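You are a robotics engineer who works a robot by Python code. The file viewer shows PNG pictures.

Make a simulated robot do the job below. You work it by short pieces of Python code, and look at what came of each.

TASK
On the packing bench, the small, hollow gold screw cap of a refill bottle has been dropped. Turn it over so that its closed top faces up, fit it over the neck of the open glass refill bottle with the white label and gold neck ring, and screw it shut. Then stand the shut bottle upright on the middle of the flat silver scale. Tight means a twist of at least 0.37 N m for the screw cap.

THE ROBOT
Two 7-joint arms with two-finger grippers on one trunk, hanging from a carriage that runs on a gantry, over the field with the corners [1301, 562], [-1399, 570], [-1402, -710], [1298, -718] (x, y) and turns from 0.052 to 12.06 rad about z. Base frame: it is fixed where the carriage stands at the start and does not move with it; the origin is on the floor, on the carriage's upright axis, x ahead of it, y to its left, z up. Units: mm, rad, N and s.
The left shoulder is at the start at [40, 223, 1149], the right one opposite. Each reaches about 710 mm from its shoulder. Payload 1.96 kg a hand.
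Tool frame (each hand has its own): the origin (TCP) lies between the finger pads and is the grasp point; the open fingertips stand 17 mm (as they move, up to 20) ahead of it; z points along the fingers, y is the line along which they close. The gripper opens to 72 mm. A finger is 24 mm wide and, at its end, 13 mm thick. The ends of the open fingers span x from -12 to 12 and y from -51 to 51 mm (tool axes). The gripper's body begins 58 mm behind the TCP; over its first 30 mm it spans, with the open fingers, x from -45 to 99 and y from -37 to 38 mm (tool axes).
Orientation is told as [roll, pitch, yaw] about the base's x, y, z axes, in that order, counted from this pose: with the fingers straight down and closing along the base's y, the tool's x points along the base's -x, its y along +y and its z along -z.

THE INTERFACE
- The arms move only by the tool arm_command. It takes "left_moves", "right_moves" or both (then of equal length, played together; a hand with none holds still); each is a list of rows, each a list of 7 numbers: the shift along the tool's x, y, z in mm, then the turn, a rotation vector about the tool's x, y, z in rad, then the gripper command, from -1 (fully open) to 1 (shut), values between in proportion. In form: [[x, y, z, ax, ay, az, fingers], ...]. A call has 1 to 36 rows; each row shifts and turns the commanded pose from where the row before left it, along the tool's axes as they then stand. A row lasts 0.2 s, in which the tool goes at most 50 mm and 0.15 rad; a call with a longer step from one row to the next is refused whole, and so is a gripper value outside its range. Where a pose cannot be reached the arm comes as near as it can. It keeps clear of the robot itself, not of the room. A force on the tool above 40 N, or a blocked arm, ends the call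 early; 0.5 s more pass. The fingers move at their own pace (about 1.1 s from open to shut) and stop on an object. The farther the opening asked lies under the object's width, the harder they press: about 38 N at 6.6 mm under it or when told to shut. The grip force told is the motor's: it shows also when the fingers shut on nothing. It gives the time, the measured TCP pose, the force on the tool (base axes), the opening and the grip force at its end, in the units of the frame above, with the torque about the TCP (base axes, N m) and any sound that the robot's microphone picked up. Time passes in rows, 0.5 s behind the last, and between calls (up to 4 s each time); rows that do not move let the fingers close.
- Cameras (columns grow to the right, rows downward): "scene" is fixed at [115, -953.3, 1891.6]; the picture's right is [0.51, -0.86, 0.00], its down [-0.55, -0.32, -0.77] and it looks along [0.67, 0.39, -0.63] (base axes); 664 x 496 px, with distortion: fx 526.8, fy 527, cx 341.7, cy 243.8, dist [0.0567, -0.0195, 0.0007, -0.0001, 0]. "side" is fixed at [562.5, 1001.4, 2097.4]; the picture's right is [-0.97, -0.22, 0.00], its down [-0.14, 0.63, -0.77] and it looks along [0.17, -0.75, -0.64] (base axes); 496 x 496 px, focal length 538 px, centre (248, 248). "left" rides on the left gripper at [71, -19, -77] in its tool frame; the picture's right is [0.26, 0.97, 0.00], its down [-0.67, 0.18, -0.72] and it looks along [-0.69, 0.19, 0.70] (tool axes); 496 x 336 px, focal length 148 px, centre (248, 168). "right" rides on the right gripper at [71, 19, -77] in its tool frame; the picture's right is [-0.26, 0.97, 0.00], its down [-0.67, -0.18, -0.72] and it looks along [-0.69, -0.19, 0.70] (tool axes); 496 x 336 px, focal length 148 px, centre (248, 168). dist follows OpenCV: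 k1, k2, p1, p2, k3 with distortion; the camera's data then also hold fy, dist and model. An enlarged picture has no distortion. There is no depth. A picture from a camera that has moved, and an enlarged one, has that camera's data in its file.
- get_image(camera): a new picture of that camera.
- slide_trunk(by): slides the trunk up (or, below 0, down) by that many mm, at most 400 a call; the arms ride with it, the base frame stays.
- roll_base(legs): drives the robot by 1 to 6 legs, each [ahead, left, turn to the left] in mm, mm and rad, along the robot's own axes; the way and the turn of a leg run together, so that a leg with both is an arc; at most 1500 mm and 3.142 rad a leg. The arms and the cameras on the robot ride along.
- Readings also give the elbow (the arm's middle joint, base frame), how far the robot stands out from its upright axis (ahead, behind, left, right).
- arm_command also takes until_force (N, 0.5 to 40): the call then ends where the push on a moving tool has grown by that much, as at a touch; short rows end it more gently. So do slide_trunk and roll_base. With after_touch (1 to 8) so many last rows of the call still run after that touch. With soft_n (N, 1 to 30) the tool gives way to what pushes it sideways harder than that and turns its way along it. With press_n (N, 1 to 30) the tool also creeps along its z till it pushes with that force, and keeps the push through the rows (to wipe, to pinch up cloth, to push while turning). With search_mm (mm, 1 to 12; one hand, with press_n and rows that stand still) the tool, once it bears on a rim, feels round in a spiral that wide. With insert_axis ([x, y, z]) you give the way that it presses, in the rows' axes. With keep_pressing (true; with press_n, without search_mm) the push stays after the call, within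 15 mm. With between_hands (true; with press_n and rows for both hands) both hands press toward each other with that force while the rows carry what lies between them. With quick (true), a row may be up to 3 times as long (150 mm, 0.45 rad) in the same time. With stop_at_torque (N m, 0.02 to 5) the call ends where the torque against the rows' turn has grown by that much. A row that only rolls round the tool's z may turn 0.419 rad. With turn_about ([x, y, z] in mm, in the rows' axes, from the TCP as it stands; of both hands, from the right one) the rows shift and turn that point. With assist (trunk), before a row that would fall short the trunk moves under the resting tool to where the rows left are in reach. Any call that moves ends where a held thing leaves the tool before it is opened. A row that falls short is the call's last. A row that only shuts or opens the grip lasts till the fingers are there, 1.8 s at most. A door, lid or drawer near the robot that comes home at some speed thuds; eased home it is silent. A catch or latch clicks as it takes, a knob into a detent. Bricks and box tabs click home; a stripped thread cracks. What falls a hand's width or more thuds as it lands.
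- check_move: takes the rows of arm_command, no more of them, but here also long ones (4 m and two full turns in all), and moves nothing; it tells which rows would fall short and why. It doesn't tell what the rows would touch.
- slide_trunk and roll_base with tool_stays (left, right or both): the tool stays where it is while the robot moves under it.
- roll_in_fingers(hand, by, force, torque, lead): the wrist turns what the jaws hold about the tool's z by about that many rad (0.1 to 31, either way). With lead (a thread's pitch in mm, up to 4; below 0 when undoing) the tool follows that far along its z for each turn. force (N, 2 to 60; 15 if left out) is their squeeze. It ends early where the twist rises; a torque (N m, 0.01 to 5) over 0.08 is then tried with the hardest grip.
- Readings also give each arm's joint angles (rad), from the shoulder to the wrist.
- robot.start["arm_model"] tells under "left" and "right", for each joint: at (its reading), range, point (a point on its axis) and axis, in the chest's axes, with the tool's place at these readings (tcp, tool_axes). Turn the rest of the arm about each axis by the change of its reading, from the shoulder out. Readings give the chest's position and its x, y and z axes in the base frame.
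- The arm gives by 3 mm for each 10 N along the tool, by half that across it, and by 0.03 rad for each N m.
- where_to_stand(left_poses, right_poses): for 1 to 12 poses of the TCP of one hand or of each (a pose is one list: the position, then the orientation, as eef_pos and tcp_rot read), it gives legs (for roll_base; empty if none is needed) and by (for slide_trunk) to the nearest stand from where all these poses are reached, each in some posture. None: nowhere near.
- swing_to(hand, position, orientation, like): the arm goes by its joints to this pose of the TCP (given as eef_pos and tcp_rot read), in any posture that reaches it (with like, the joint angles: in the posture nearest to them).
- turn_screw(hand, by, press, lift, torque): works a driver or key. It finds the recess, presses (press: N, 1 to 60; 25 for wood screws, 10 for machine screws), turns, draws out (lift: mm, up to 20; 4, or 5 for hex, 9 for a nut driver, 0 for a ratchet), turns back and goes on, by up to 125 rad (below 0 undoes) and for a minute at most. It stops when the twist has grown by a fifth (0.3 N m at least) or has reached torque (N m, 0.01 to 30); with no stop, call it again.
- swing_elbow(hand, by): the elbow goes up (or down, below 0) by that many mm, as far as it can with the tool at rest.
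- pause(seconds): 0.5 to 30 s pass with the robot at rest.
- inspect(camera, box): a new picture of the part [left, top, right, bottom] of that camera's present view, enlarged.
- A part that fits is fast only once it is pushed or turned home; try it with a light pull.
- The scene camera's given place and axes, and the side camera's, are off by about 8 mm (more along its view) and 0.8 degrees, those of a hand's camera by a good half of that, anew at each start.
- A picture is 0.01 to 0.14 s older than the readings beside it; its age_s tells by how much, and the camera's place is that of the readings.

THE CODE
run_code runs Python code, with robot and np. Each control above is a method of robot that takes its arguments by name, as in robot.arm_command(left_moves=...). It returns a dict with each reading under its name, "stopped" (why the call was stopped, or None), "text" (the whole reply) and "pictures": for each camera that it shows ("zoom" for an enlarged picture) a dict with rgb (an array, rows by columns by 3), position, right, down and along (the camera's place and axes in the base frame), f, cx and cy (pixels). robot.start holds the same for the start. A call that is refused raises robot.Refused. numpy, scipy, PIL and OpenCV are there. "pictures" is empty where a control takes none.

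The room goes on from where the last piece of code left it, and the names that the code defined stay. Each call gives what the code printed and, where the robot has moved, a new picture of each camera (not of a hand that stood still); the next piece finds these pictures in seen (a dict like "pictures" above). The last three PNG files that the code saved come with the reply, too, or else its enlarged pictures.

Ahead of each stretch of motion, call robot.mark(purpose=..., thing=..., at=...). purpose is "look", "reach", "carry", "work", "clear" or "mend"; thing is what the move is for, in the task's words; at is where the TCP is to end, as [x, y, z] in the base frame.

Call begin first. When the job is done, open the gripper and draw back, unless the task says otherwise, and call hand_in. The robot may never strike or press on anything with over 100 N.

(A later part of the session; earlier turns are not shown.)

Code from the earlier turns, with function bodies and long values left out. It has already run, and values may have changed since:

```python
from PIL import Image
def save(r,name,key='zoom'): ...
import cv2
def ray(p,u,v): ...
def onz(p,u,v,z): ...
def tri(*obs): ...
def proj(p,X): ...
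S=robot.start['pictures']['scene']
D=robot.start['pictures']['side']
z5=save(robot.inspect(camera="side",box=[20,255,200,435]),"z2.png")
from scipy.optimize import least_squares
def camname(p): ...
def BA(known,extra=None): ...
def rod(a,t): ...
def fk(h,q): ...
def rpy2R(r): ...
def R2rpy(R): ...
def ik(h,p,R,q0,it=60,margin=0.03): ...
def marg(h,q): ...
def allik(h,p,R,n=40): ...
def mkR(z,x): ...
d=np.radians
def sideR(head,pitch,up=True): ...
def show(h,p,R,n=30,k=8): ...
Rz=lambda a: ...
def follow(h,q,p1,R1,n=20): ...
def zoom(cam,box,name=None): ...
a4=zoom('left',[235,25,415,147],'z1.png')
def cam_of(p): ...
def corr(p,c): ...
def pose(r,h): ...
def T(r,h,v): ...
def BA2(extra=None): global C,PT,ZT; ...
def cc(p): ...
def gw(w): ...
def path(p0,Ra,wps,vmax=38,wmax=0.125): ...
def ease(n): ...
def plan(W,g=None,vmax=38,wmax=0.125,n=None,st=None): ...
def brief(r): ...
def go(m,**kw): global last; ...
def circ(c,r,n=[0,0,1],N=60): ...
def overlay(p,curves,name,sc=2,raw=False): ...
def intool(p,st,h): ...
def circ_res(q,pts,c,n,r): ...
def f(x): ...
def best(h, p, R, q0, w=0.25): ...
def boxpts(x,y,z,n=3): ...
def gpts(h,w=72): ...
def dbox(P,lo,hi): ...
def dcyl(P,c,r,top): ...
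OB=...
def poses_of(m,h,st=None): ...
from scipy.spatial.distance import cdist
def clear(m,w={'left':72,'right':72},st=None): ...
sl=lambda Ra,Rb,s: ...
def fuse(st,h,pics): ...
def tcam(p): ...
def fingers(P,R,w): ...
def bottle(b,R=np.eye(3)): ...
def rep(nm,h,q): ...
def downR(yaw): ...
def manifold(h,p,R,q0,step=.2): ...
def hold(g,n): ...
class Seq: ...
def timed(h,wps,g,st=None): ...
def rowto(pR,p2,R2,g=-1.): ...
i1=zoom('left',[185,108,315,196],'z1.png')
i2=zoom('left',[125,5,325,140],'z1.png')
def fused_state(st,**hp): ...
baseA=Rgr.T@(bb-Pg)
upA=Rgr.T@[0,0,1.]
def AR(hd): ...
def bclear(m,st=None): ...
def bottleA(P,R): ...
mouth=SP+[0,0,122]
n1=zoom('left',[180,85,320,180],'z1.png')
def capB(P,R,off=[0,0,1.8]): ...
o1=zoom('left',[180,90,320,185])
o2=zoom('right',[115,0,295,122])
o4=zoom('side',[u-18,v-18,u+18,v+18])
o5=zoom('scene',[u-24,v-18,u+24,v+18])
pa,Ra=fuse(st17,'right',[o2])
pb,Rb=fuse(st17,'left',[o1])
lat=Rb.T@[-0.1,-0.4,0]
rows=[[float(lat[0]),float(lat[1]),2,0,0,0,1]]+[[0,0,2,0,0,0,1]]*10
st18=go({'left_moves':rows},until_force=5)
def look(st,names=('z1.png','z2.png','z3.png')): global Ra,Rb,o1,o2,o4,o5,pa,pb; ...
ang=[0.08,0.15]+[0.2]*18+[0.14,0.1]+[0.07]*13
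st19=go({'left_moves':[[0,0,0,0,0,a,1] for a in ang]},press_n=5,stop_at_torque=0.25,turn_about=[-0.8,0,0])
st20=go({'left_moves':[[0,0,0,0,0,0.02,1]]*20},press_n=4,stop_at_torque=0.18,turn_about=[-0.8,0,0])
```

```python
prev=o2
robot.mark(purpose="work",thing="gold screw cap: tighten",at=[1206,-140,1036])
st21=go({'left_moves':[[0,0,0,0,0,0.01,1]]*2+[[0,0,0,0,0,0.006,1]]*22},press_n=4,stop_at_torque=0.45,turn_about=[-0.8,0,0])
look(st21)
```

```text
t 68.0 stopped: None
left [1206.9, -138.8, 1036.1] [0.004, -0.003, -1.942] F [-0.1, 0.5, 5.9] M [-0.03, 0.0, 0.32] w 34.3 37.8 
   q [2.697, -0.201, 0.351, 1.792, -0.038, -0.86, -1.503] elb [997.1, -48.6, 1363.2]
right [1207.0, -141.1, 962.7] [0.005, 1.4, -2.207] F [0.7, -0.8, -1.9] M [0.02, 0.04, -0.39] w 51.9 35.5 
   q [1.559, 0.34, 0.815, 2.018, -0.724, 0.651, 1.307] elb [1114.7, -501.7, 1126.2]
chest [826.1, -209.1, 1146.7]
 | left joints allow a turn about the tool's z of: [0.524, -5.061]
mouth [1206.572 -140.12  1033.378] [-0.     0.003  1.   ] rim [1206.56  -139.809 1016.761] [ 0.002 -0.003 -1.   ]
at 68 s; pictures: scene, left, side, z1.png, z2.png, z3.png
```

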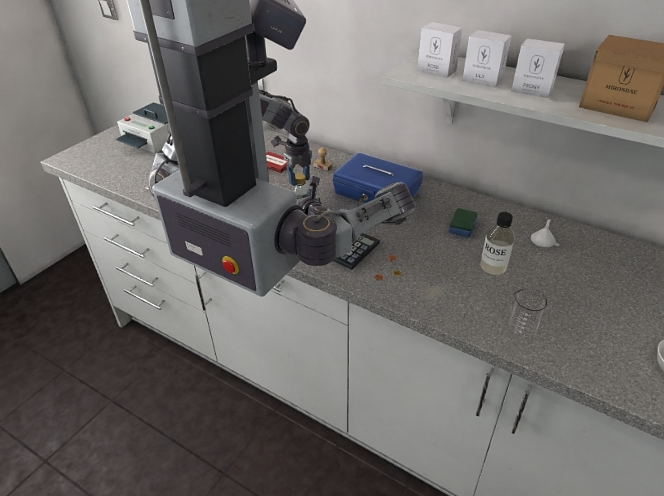

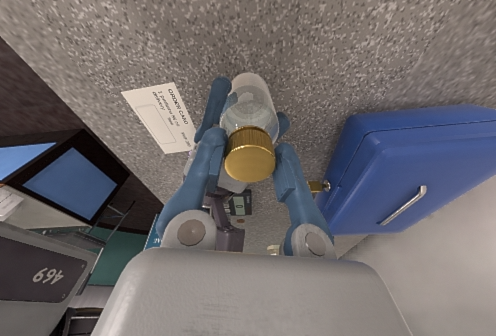

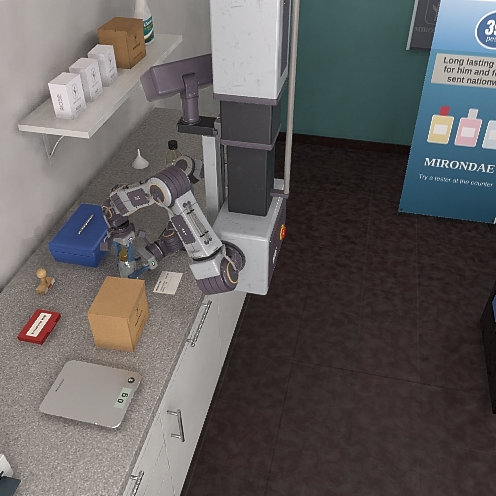

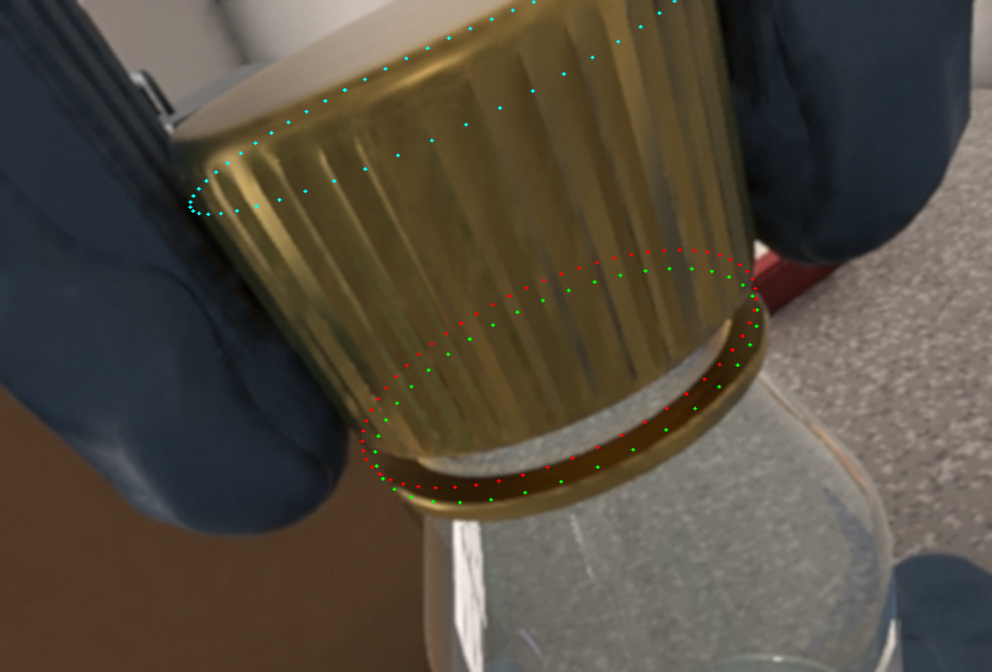

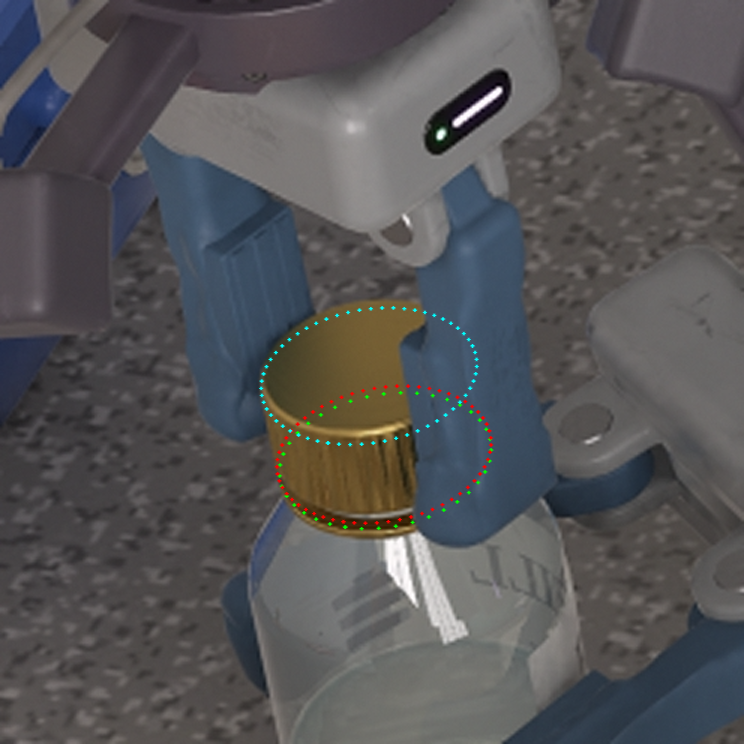

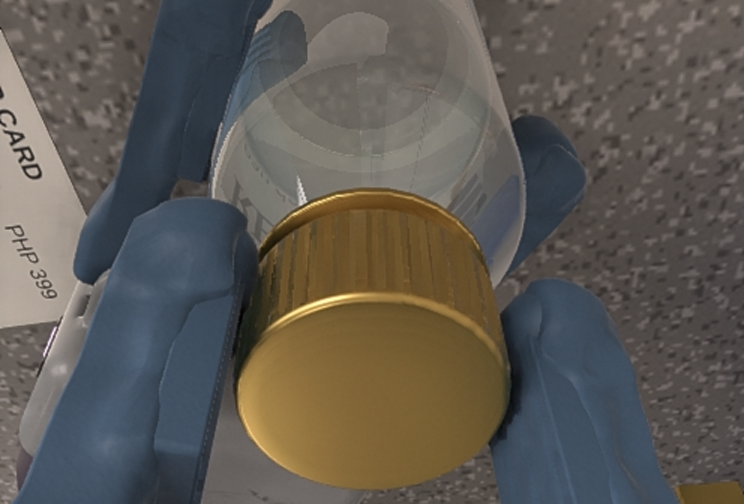

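```python
def unwrap(p,c,n,e1,r,hs,th):
    q=tcam(p);e2=np.cross(n,e1)
    X=c+hs[:,None,None]*n+r*(np.cos(th)[None,:,None]*e1+np.sin(th)[None,:,None]*e2)-q['position']
    z=X@q['along'];u=q['cx']+q['f']*(X@q['right'])/z-.5;v=q['cy']+q['f']*(X@q['down'])/z-.5
    return cv2.remap(p['rgb'],u.astype('f4'),v.astype('f4'),cv2.INTER_CUBIC)
th=np.linspace(-0.9,0.9,901)
def enh(im):
    g=im.astype(float).mean(2);g=g-cv2.GaussianBlur(g,(0,0),30);return np.clip(128+g/g.std()*50,0,255).astype('u1')
UL=[unwrap(p,np.array([-1.2,0.3,1.8]),np.array([0,0,1.]),np.array([np.cos(-.27),np.sin(-.27),0]),17.3,np.linspace(2,16,80),th) for p in (i1,n1,o1)]
e1=-np.array([0,0,1.]);e1-=upA*(e1@upA);e1/=np.linalg.norm(e1)
UR=[unwrap(p,baseA+107.5*upA+[0,.4,0],upA,e1,17.5,np.linspace(1,13,80),th+0.25) for p in (prev,o2)]
im=np.vstack([np.vstack([enh(u),np.full((6,901),255,'u1')]) for u in UL+UR]);Image.fromarray(im).save('z1.png')
Image.fromarray(np.vstack(UL+UR)).save('z2.png')
keep={'st21':(o1,o2)}
lab21=zoom('right',[195,140,315,221],'z3.png')
```

```text
at 68 s; pictures: z1.png, z2.png, z3.png
```

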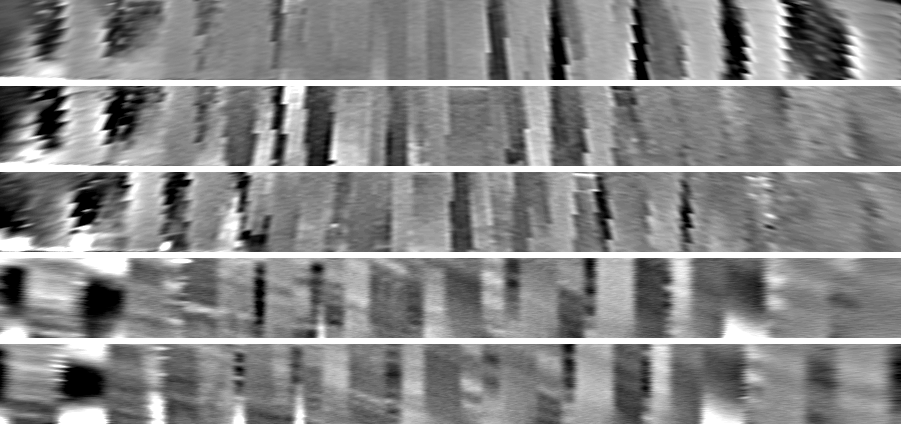

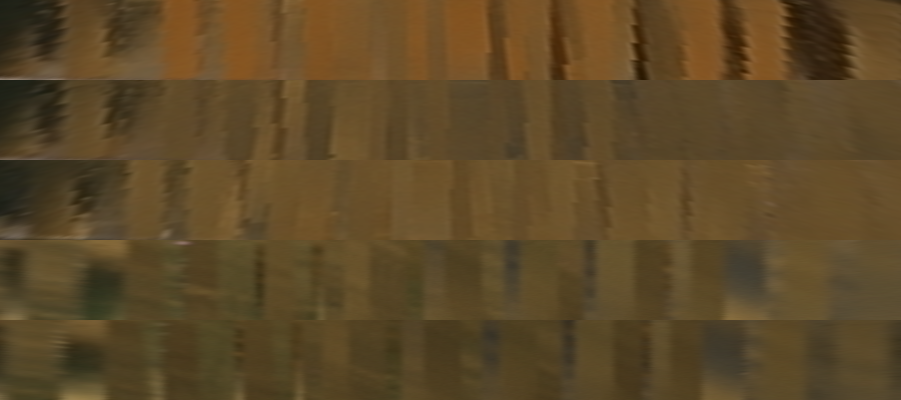

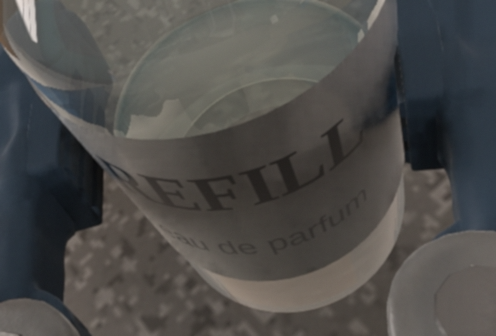

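```python
for i in range(3):
    r=robot.pause(seconds=0.5);print(r['clock'],r['left_torque'],r['right_torque'],r['left_wrist_force'],r['left_tcp_rot'],r['left_finger_force'])
last=r;print(r['text'])
```

```text
68.6 [0.0, 0.04, 0.33] [-0.08, 0.05, -0.3] [-0.3, -0.3, 5.6] [0.004, -0.001, -1.944] 38.4
69.1 [0.0, 0.02, 0.33] [-0.05, 0.03, -0.3] [-0.6, -0.3, 6.1] [0.005, -0.001, -1.944] 37.5
69.6 [-0.02, 0.02, 0.31] [-0.07, 0.02, -0.3] [-1.2, -0.3, 6.2] [0.005, -0.001, -1.944] 37.7
clock: 69.6
left_eef_pos: [1206.2, -139.1, 1036.4]
left_tcp_rot: [0.005, -0.001, -1.944]
left_wrist_force: [-1.2, -0.3, 6.2]
left_mean force: [-0.73, -0.2, 5.83]
left_torque: [-0.02, 0.02, 0.31]
left_grip_width: 34.3
left_finger_force: 37.7
left_joint angles: [2.697, -0.202, 0.351, 1.792, -0.038, -0.859, -1.504]
left_elbow: [997.1, -48.6, 1363.2]
right_eef_pos: [1207.0, -141.1, 962.7]
right_tcp_rot: [0.005, 1.4, -2.206]
right_wrist_force: [-0.5, -0.4, -0.5]
right_mean force: [0.06, 0.67, -0.43]
right_torque: [-0.07, 0.02, -0.3]
right_grip_width: 51.9
right_finger_force: 35.5
right_joint angles: [1.559, 0.34, 0.815, 2.018, -0.724, 0.649, 1.307]
right_elbow: [1114.7, -501.7, 1126.2]
trunk travel left (down, up): [-631.0, 209.0]
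robot x, y, heading: [825.3, -211.3, -0.003]
stands out: [428.0, 94.0, 283.0, 357.0]
chest position: [826.2, -209.1, 1146.6]
chest axes: [[1.0, -0.0067, 0.0001], [0.0067, 1.0, 0.0], [-0.0001, 0.0, 1.0]]
at 70 s; pictures: scene, side
```

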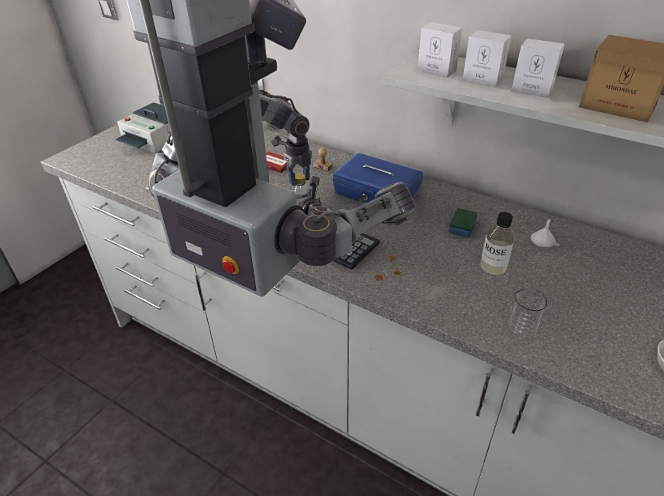

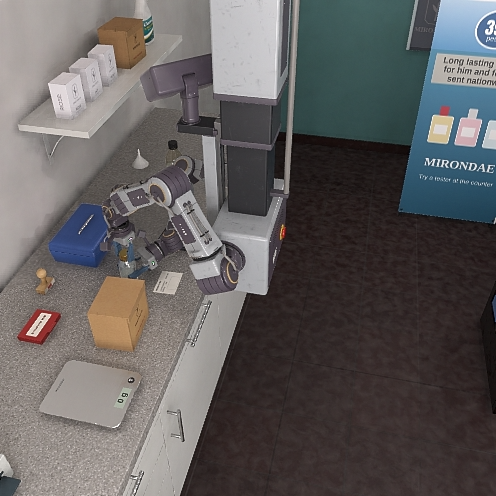

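```python
robot.mark(purpose="work",thing="gold screw cap: tighten",at=[1206,-140,1036])
st22=go({'left_moves':[[0,0,-1.5,0,0,0,1],[0,0,0,0,0,0.06,1],[0,0,0,0,0,0.06,1]]},turn_about=[-0.8,0,0])
look(st22,('z0.png','z2.png','z00.png'));keep['st22']=(o1,o2)
def uL(p): return unwrap(p,np.array([-1.2,0.3,1.8]),np.array([0,0,1.]),np.array([np.cos(-.27),np.sin(-.27),0]),17.3,np.linspace(2,16,80),th)
def uR(p): return unwrap(p,baseA+107.5*upA+[0,.4,0],upA,e1,17.5,np.linspace(1,13,80),th+0.25)
def ribs(ks,name='z1.png'):
    U=[uL(keep[k][0]) for k in ks]+[uR(keep[k][1]) for k in ks]
    Image.fromarray(np.vstack([np.vstack([enh(u),np.full((6,901),255,'u1')]) for u in U])).save(name)
ribs(['st21','st22'])
lab22=zoom('right',[195,140,315,221],'z3.png')
```

```text
t 70.6 stopped: None
left [1206.0, -139.1, 1036.4] [0.006, -0.003, -2.069] F [1.4, 0.0, 1.7] M [0.01, -0.02, 0.27] w 34.1 38.0 
   q [2.702, -0.216, 0.33, 1.792, -0.075, -0.859, -1.614] elb [997.8, -50.9, 1364.4]
right [1206.8, -141.2, 962.7] [0.013, 1.401, -2.199] F [-0.9, 0.0, -0.7] M [0.04, -0.05, -0.28] w 51.9 35.6 
   q [1.559, 0.34, 0.813, 2.018, -0.73, 0.648, 1.304] elb [1115.6, -504.3, 1127.2]
chest [826.0, -209.1, 1146.6]
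 | left joints allow a turn about the tool's z of: [0.524, -5.236]
mouth [1206.234 -140.326 1033.369] [-0.002  0.002  1.   ] rim [1206.176 -139.935 1017.272] [ 0.004 -0.004 -1.   ]
at 71 s; pictures: scene, left, side, z00.png, z1.png, z3.png
```

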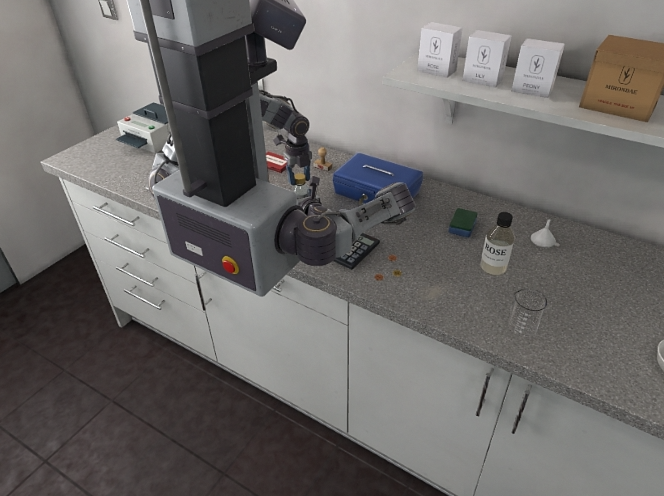

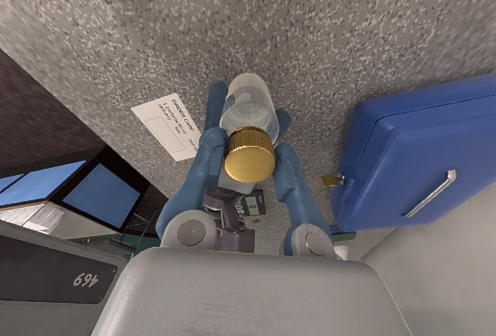

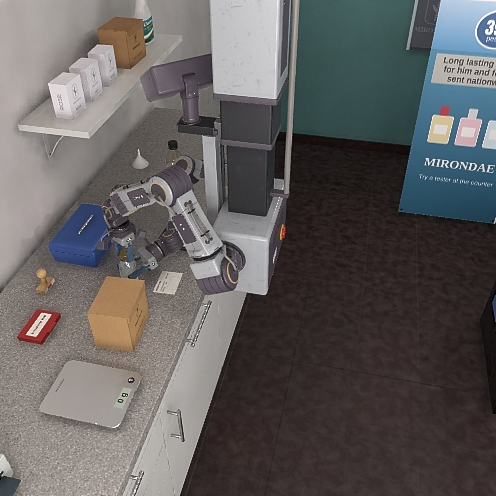

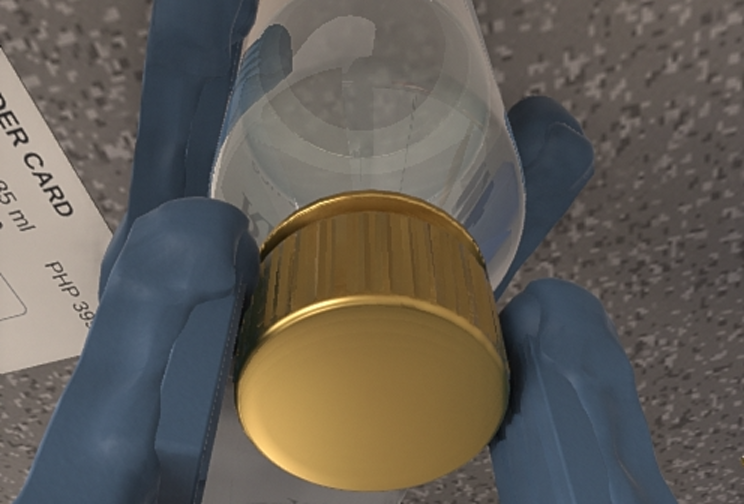

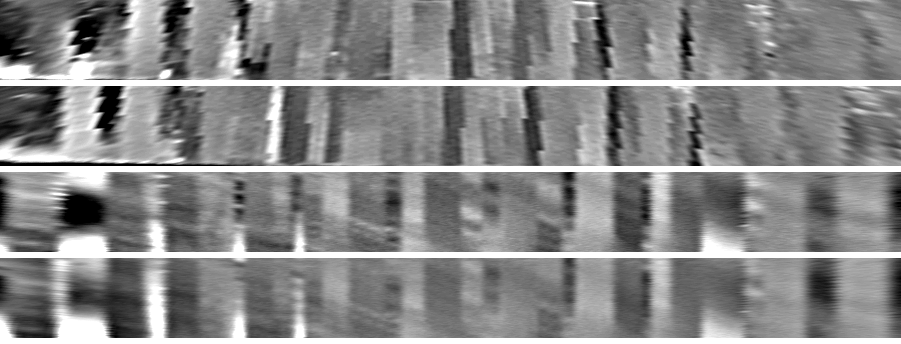

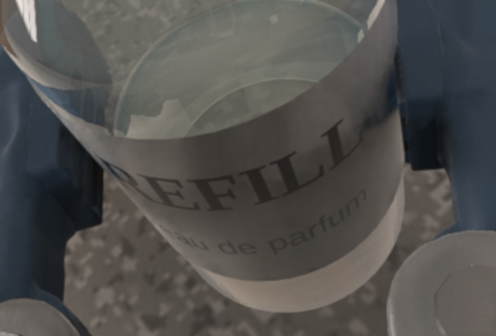

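```python
robot.mark(purpose="work",thing="gold screw cap: tighten",at=[1206,-140,1036])
tot=0;peak=0;ks=['st22']
for a in ([0.05,0.05],[0.035],[0.035],[0.035],[0.035],[0.035]):
    r=last=robot.arm_command(left_moves=[[0,0,0,0,0,x,1] for x in a],turn_about=[-0.8,0,0]);tot+=sum(a)
    Tq=(r['left_torque'][2]-r['right_torque'][2])/2
    print(round(tot,3),r['left_torque'],r['right_torque'],round(Tq,3),r['left_grip_width'],r['left_tcp_rot'],r['left_wrist_force'],r['stopped'],[l for l in r['text'].split('\n') if 'sound' in l or 'heard' in l])
    o1=zoom('left',[180,90,320,185]);o2=zoom('right',[100,0,310,142]);fuse(r,'right',[o2]);fuse(r,'left',[o1]);k='t%.3f'%tot;keep[k]=(o1,o2);ks.append(k)
    if Tq>=0.45 or (peak>0.35 and Tq<peak-0.02): break
    peak=max(peak,Tq)
ribs(ks);lab23=zoom('right',[195,140,315,221],'z3.png')
```

```text
0.1 [0.01, -0.01, 0.5] [0.04, -0.1, -0.49] 0.495 33.6 [0.006, -0.004, -2.156] [1.7, 0.7, 0.7] None []
at 71 s; pictures: scene, left, side, z1.png, z3.png
```

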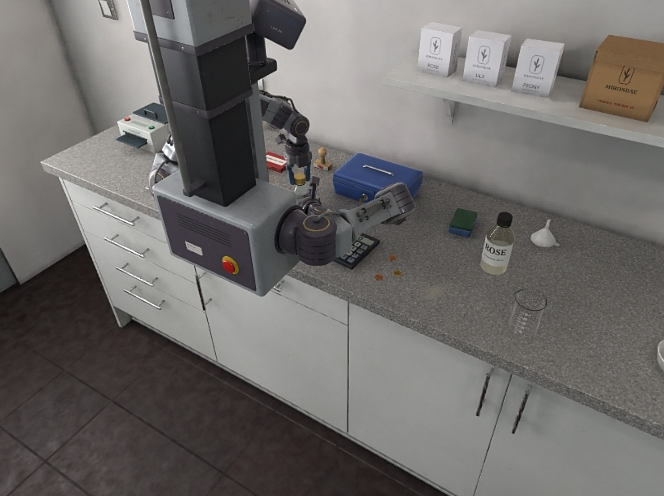

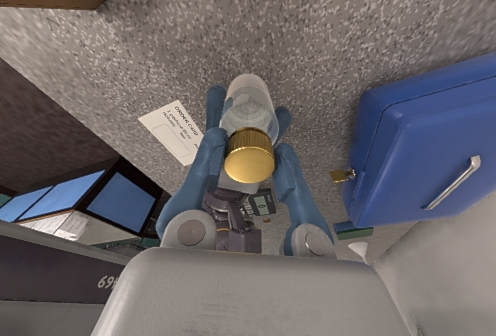

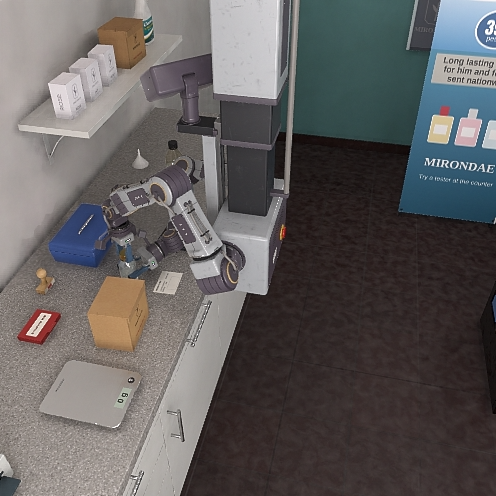

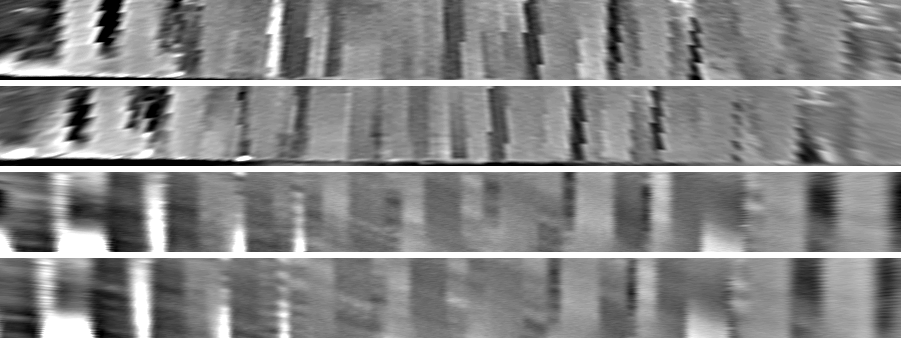

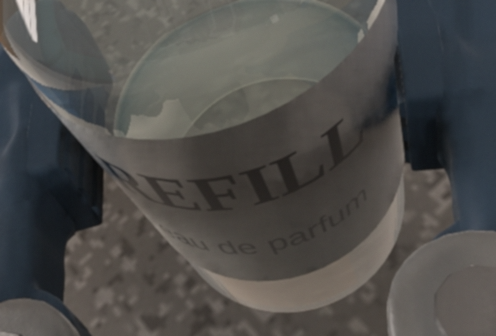

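```python
st23=last
zs=PT['T'][2]-0.7
def sq(cx,cy,a,L,W,z): 
    R=Rz(a);return [np.array([cx,cy,z])+R@[x,y,0] for x,y in [(x,s*W/2) for x in np.linspace(-L/2,L/2,25) for s in(1,-1)]+[(s*L/2,y) for y in np.linspace(-W/2,W/2,20) for s in(1,-1)]+[(0,0)]]
E=[(i2,[(100,80),(102,220)],0,1),(i2,[(170,40),(340,124)],1,-1),(i2,[(140,280),(200,299)],1,1),(i2,[(385,212),(348,295)],0,-1),
   (a4,[(130,301),(200,317)],0,1),(a4,[(172,75),(105,245)],1,-1),(a4,[(360,146),(260,281)],1,1),(a4,[(250,32),(345,69)],0,-1),
   (z5,[(110,326),(68,402)],0,1),(z5,[(170,293),(290,315)],1,-1),(z5,[(90,441),(230,471)],1,1),(z5,[(322,366),(288,444)],0,-1)]
def fs(x):
    r=[]
    for p,pts,ax,sg in E:
        for u,v in pts:
            X=Rz(-x[2])@(onz(cc(p),u,v,x[5])-[x[0],x[1],0]);r.append(X[ax]*sg-x[3+ax]/2)
    return r
s=least_squares(fs,[1134,283,0,215,170,zs]);print(s.x,np.abs(s.fun).max());SC=s.x
overlay(i2,[sq(*SC)],'z1.png',1.5);overlay(z5,[sq(*SC)],'z2.png',1.5)
sf=fused_state(st23,left=o1,right=o2);pa,Ra=pose(sf,'right');pb,Rb=pose(sf,'left');chest=np.array(last['chest position'])
RAp=AR(30);pAl=np.array([chest[0]+445,chest[1]+30,1145.]);pBp=chest+[310,270,45]
m={'left_moves':timed('left',[(3,pb+[0,0,48],Rb),(6,pb+[-18,50,112],Rb),(13,pBp,Rb),(17,pBp,Rb)],gw(52),sf),
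   'right_moves':timed('right',[(5,pa,Ra),(8,pa+[3,-2,30],sl(Ra,RAp,.1)),(17,pAl,RAp)],1.,sf)}
BOT=[(0,26),(83,26),(104,17.5),(125,17.5)]
clear(m,{'left':52,'right':52},sf);bclear(m,sf)
print('B-bottle',[round(cdist(np.vstack([np.array(c) for c in bottleA(*a)]),gpts('left',52)@b[1].T+b[0]).min()) for a,b in zip(poses_of(m,'right',sf),poses_of(m,'left',sf))])
pdn=pAl.copy();pdn[2]=SC[5]+51
print(robot.check_move(right_moves=m['right_moves']+[rowto((pAl,RAp),pdn,RAp,1.),[20,0,-70,0,0,0,-1]],left_moves=m['left_moves']+hold(gw(52),2))['text'])
```

```text
[1135.365  282.785    0.004  218.23   170.589  927.996] 3.90236271897723
left 17 max step 32.4 0.0
right 17 max step 25.3 0.055
right table [14, 14, 14, 14, 14, 19, 31, 44, 59, 78, 99, 122, 144, 165, 181, 192, 196]
right calc [14, 14, 14, 14, 14, 19, 30, 40, 53, 70, 91, 113, 135, 155, 171, 182, 186]
hands [36, 40, 40, 45, 67, 85, 97, 117, 142, 157, 166, 175, 180, 183, 187, 191, 193]
bottle table [1, 1, 1, 1, 1, 6, 18, 31, 46, 65, 86, 109, 131, 152, 168, 179, 183]
bottle cash [107, 107, 107, 107, 107, 106, 105, 103, 100, 93, 83, 73, 68, 71, 78, 85, 87]
B-bottle [11, 11, 29, 51, 75, 87, 89, 98, 114, 135, 159, 180, 190, 195, 201, 206, 207]
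left hand would fall short: row 12, 13, 14, 15, 16, 17, 18, 19 (row 12: joint 1, 5, 7 at its end (1 is at the shoulder); short by 9.0 mm and 0.0 rad; the last pose is in reach with the trunk moved by 50.0 mm; with assist the robot looks for a place from which the rows are in reach)
at 71 s; pictures: scene, side, z1.png, z2.png
```

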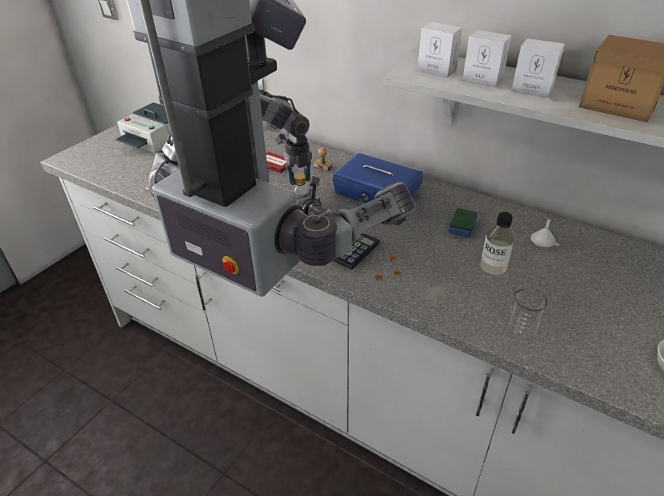

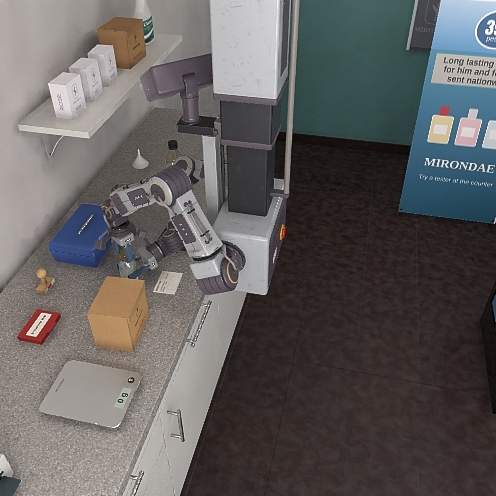

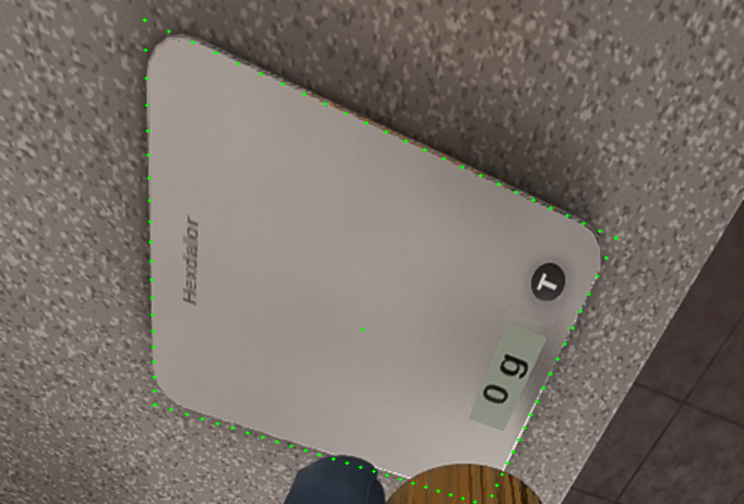

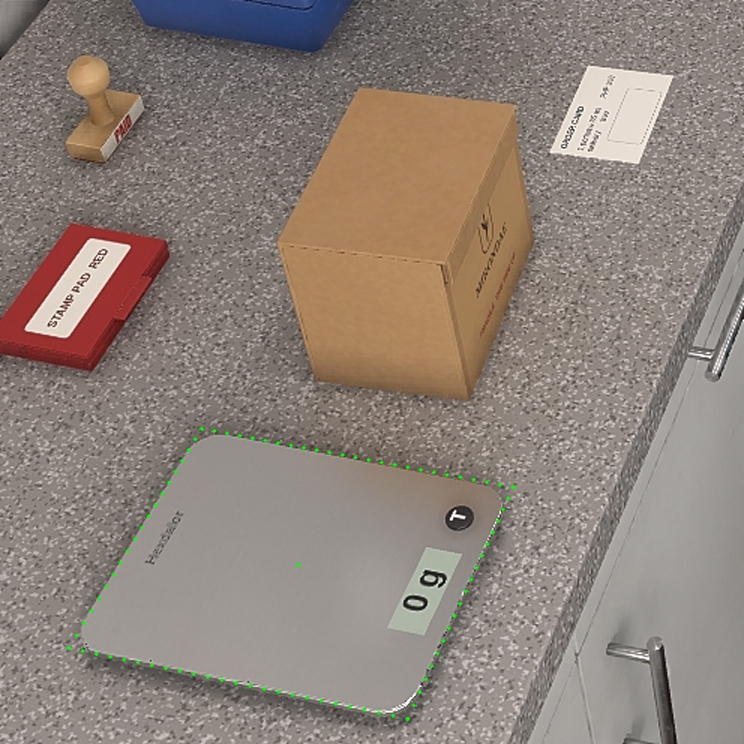

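```python
pBp=chest+[315,215,10];RBp=Rz(d(50))@Rb
m={'left_moves':timed('left',[(3,pb+[0,0,48],Rb),(6,pb+[-18,45,100],sl(Rb,RBp,.2)),(14,pBp,RBp),(17,pBp,RBp)],gw(52),sf),
   'right_moves':timed('right',[(5,pa,Ra),(8,pa+[3,-2,30],sl(Ra,RAp,.1)),(17,pAl,RAp)],1.,sf)}
clear(m,{'left':52,'right':52},sf)
ck=robot.check_move(right_moves=m['right_moves']+[rowto((pAl,RAp),pdn,RAp,1.),[20,0,-70,0,0,0,-1]],left_moves=m['left_moves']+hold(gw(52),2))['text'];print(ck)
assert 'every row' in ck
robot.mark(purpose="clear",thing="gold screw cap",at=[float(v) for v in pBp])
r=go({'left_moves':hold(gw(52),1)})
assert r['left_grip_width']>45
q1=zoom('right',[100,0,310,142],'z1.png')
robot.mark(purpose="carry",thing="shut refill bottle to the scale",at=[1135,283,979])
st24=go(m)
q2=zoom('right',[100,0,310,142],'z2.png');fuse(st24,'right',[q2]);keep['st24']=(o1,q2);ribs([ks[-1],'st24'],'z3.png')
```

```text
left 17 max step 28.5 0.117
right 17 max step 25.3 0.055
right table [14, 14, 14, 14, 14, 19, 31, 44, 59, 78, 99, 122, 144, 165, 181, 192, 196]
right calc [14, 14, 14, 14, 14, 19, 30, 40, 53, 70, 91, 113, 135, 155, 171, 182, 186]
hands [36, 40, 40, 45, 64, 80, 89, 103, 120, 116, 118, 126, 138, 147, 147, 145, 145]
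every row is in reach
t 72.1 stopped: None
left [1205.7, -139.3, 1036.3] [0.003, -0.003, -2.175] F [-0.5, -0.2, -0.7] M [0.0, -0.04, -0.03] w 51.5 0.2 
   q [2.702, -0.215, 0.335, 1.794, -0.068, -0.859, -1.723] elb [995.9, -50.6, 1362.3]
right [1206.7, -141.1, 962.7] [0.007, 1.4, -2.198] F [0.0, 0.4, -0.6] M [-0.04, 0.03, -0.02] w 51.9 35.4 
   q [1.562, 0.342, 0.812, 2.016, -0.721, 0.635, 1.311] elb [1116.8, -501.4, 1126.5]
chest [826.0, -209.1, 1146.8]
 | left_mean force: [0.75, 0.15, -0.48]
 | right_mean force: [-0.91, -0.14, -0.26]
 | left joints allow a turn about the tool's z of: [0.349, -5.411]
t 75.9 stopped: None
left [1142.7, 4.7, 1156.2] [0.002, 0.004, -1.305] F [-0.1, -0.3, 0.4] M [0.02, 0.01, 0.01] w 51.5 0.1 
   q [2.962, 0.454, 0.658, 1.943, 1.145, -1.047, -1.738] elb [932.5, 112.4, 1386.2]
right [1269.7, -176.1, 1144.0] [-0.022, 1.402, -2.621] F [-0.5, -0.2, -1.9] M [0.03, -0.01, 0.01] w 51.9 35.6 
   q [2.014, 0.428, 1.393, 2.094, 0.625, 0.885, 2.438] elb [1091.1, -518.6, 1249.3]
chest [826.0, -209.2, 1147.0]
 | left joints allow a turn about the tool's z of: [1.222, -4.712]
 | right joints allow a turn about the tool's z of: [1.745, -3.84]
at 76 s; pictures: scene, right, left, side, z1.png, z2.png, z3.png
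```

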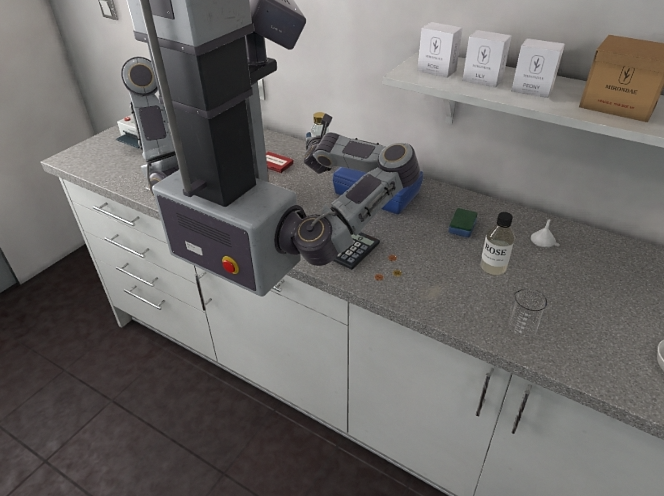

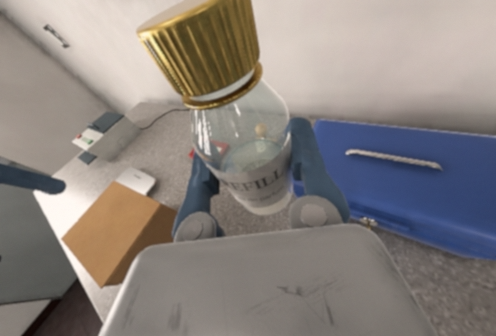

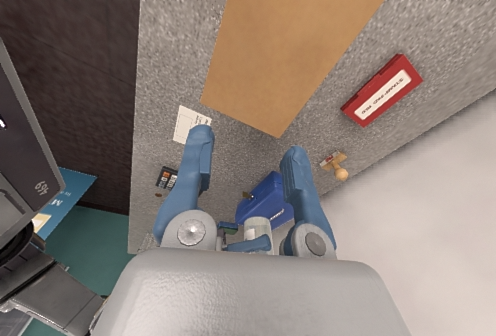

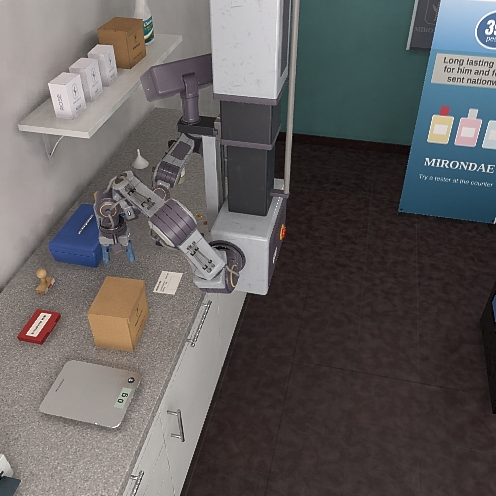

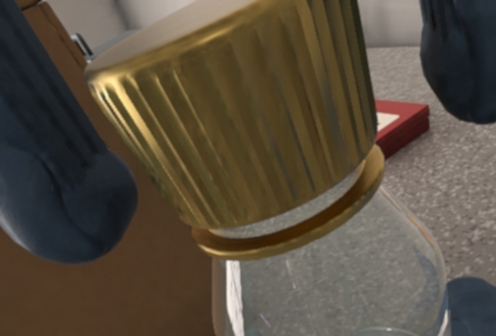

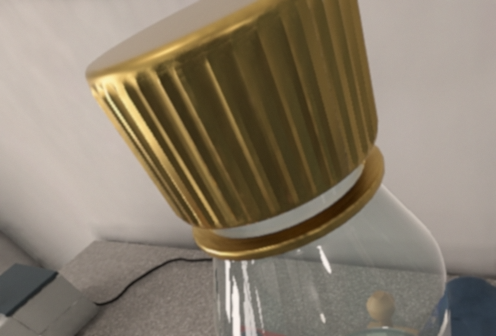

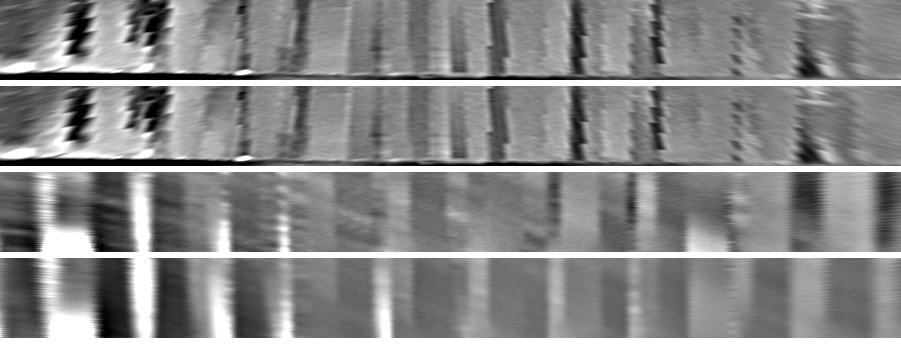

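```python
last=st25=robot.roll_base(legs=[[-133,459,0]]);brief(last)
r1=zoom('right',[130,100,390,276]);pa,Ra=fuse(st25,'right',[r1]);print(pa,Ra@upA)
overlay(r1,[sq(*SC)],'z1.png')
sf=fused_state(st25,right=r1)
pS=np.array([SC[0],SC[1],SC[5]])-RAp@baseA
OB['scale']=lambda P:dbox(P,[1025,196,900],[1246,369,930])
m=plan({'right':[(pS+[0,0,9],RAp)]},vmax=26,st=sf);clear(m,{'left':52,'right':52},sf);bclear(m,sf);print(pS,robot.check_move(**m)['text'])
```

```text
t 79.0 stopped: None
left [1013.1, 463.5, 1156.8] [0.004, 0.003, -1.306] F [-0.2, -0.3, 0.6] M [-0.02, 0.0, 0.0] w 51.5 0.1 
   q [2.96, 0.454, 0.658, 1.943, 1.145, -1.047, -1.738] elb [799.5, 568.4, 1379.4]
right [1140.8, 280.3, 1145.7] [-0.021, 1.401, -2.623] F [0.1, -0.7, -1.8] M [0.05, -0.01, 0.0] w 51.9 35.7 
   q [2.012, 0.428, 1.393, 2.094, 0.625, 0.885, 2.438] elb [956.6, -60.7, 1248.4]
chest [693.6, 248.2, 1148.0]
[1139.998  280.516 1146.035] [ 0.002 -0.003  1.   ]
right table [188, 169, 144, 118, 93, 67, 48, 39]
right scale [169, 150, 124, 99, 73, 48, 29, 20]
hands [145, 153, 161, 168, 178, 191, 201, 206]
bottle table [175, 156, 131, 105, 80, 54, 35, 26]
bottle scale [156, 137, 111, 86, 60, 35, 16, 7]
[1135.494  282.82   979.327] every row is in reach
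at 79 s; pictures: scene, right, left, side, z1.png
```

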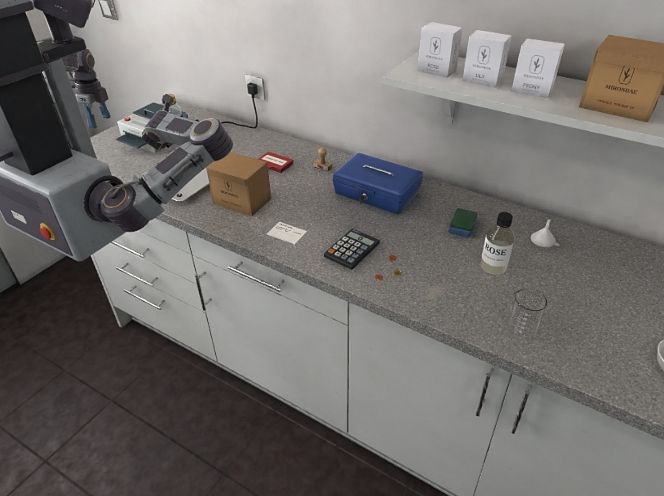

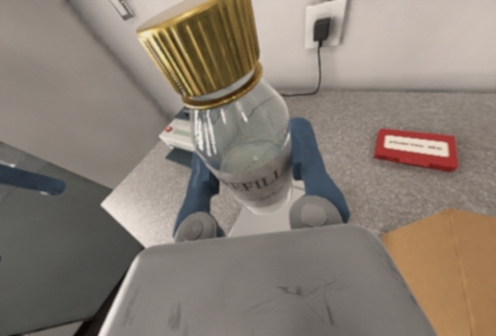

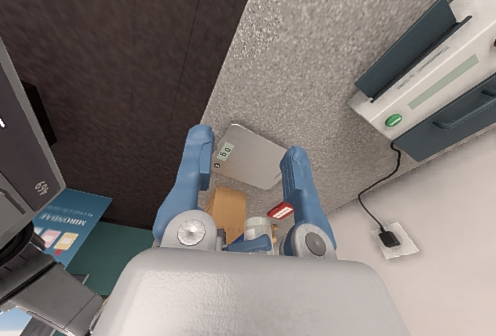

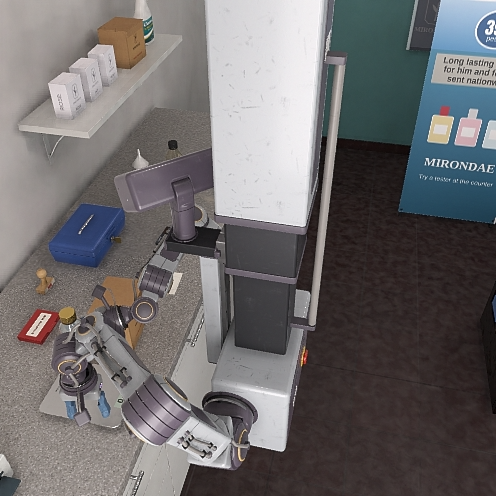

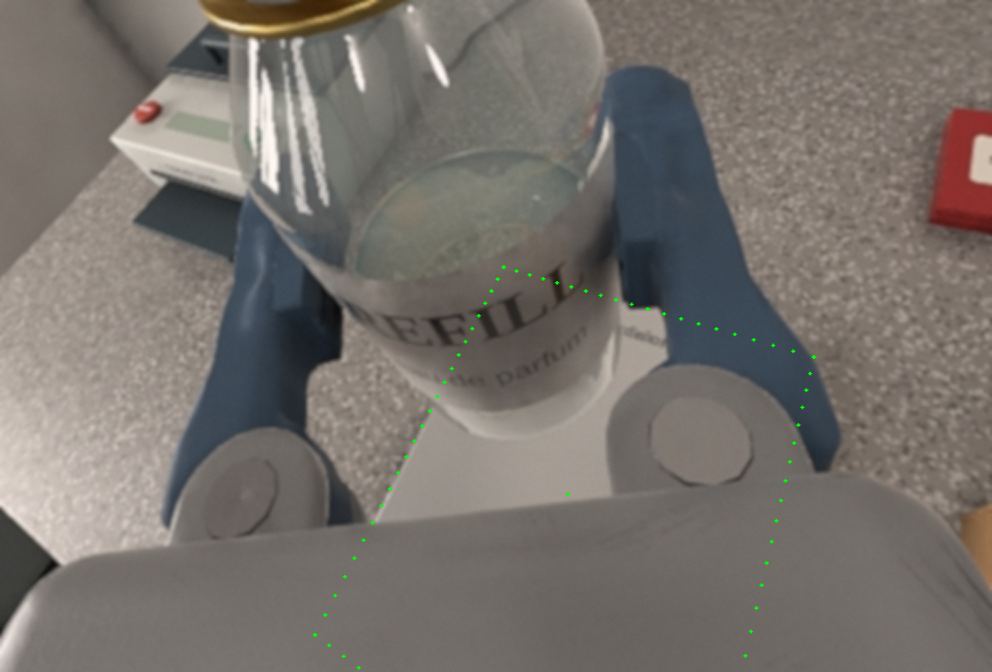

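```python
robot.mark(purpose="carry",thing="shut refill bottle onto the middle of the scale",at=[float(v) for v in pS])
go(m)
p,R=pose(last,'right')
st26=go(plan({'right':[(p+[0,0,-16],R)]},vmax=2),until_force=3.5)
s1=zoom('right',[60,60,460,331]);pa,Ra=fuse(st26,'right',[s1]);print(pa+Ra@baseA,Ra@upA)
overlay(s1,[sq(*SC)],'z1.png')
s2=zoom('left',[180,112,320,207],'z2.png')
```

```text
t 81.0 stopped: None
left [1013.0, 463.7, 1156.8] [0.004, 0.003, -1.306] F [-0.1, -0.2, 0.3] M [0.02, -0.03, 0.01] w 51.5 0.1 
   q [2.96, 0.456, 0.658, 1.944, 1.145, -1.045, -1.737] elb [800.0, 569.6, 1384.9]
right [1134.2, 281.3, 987.1] [-0.017, 1.405, -2.636] F [0.5, -0.4, -2.2] M [-0.03, -0.03, 0.0] w 51.9 35.3 
   q [1.904, 0.093, 0.611, 1.986, -0.557, 1.155, 1.951] elb [985.0, 14.8, 1212.0]
chest [693.4, 248.5, 1148.5]
 | right joints allow a turn about the tool's z of: [3.142, -2.094]
t 82.8 stopped: stopped in row 7 (right hand): the force on the tool changed by as much as was asked; the commanded pose now lies on the row's line, as far along as the tool got
left [1013.2, 463.8, 1156.7] [0.004, 0.003, -1.306] F [-1.0, 0.7, -0.1] M [0.0, 0.0, -0.01] w 51.5 0.1 
   q [2.96, 0.456, 0.658, 1.944, 1.145, -1.045, -1.737] elb [800.0, 569.6, 1384.9]
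right [1133.1, 283.3, 982.5] [-0.01, 1.403, -2.63] F [0.0, -0.6, -0.6] M [-0.03, 0.01, -0.04] w 51.9 34.9 
   q [1.894, 0.07, 0.586, 1.972, -0.59, 1.164, 1.944] elb [985.3, 17.7, 1210.2]
chest [693.6, 248.5, 1148.4]
 | right joints allow a turn about the tool's z of: [3.142, -6.283]
 | stopped in row 7 (right hand): the force on the tool changed by as much as was asked; the commanded pose now lies on the row's line, as far along as the tool got
[1134.336  283.35   930.631] [-0.    -0.003  1.   ]
at 83 s; pictures: scene, right, side, z1.png, z2.png
```

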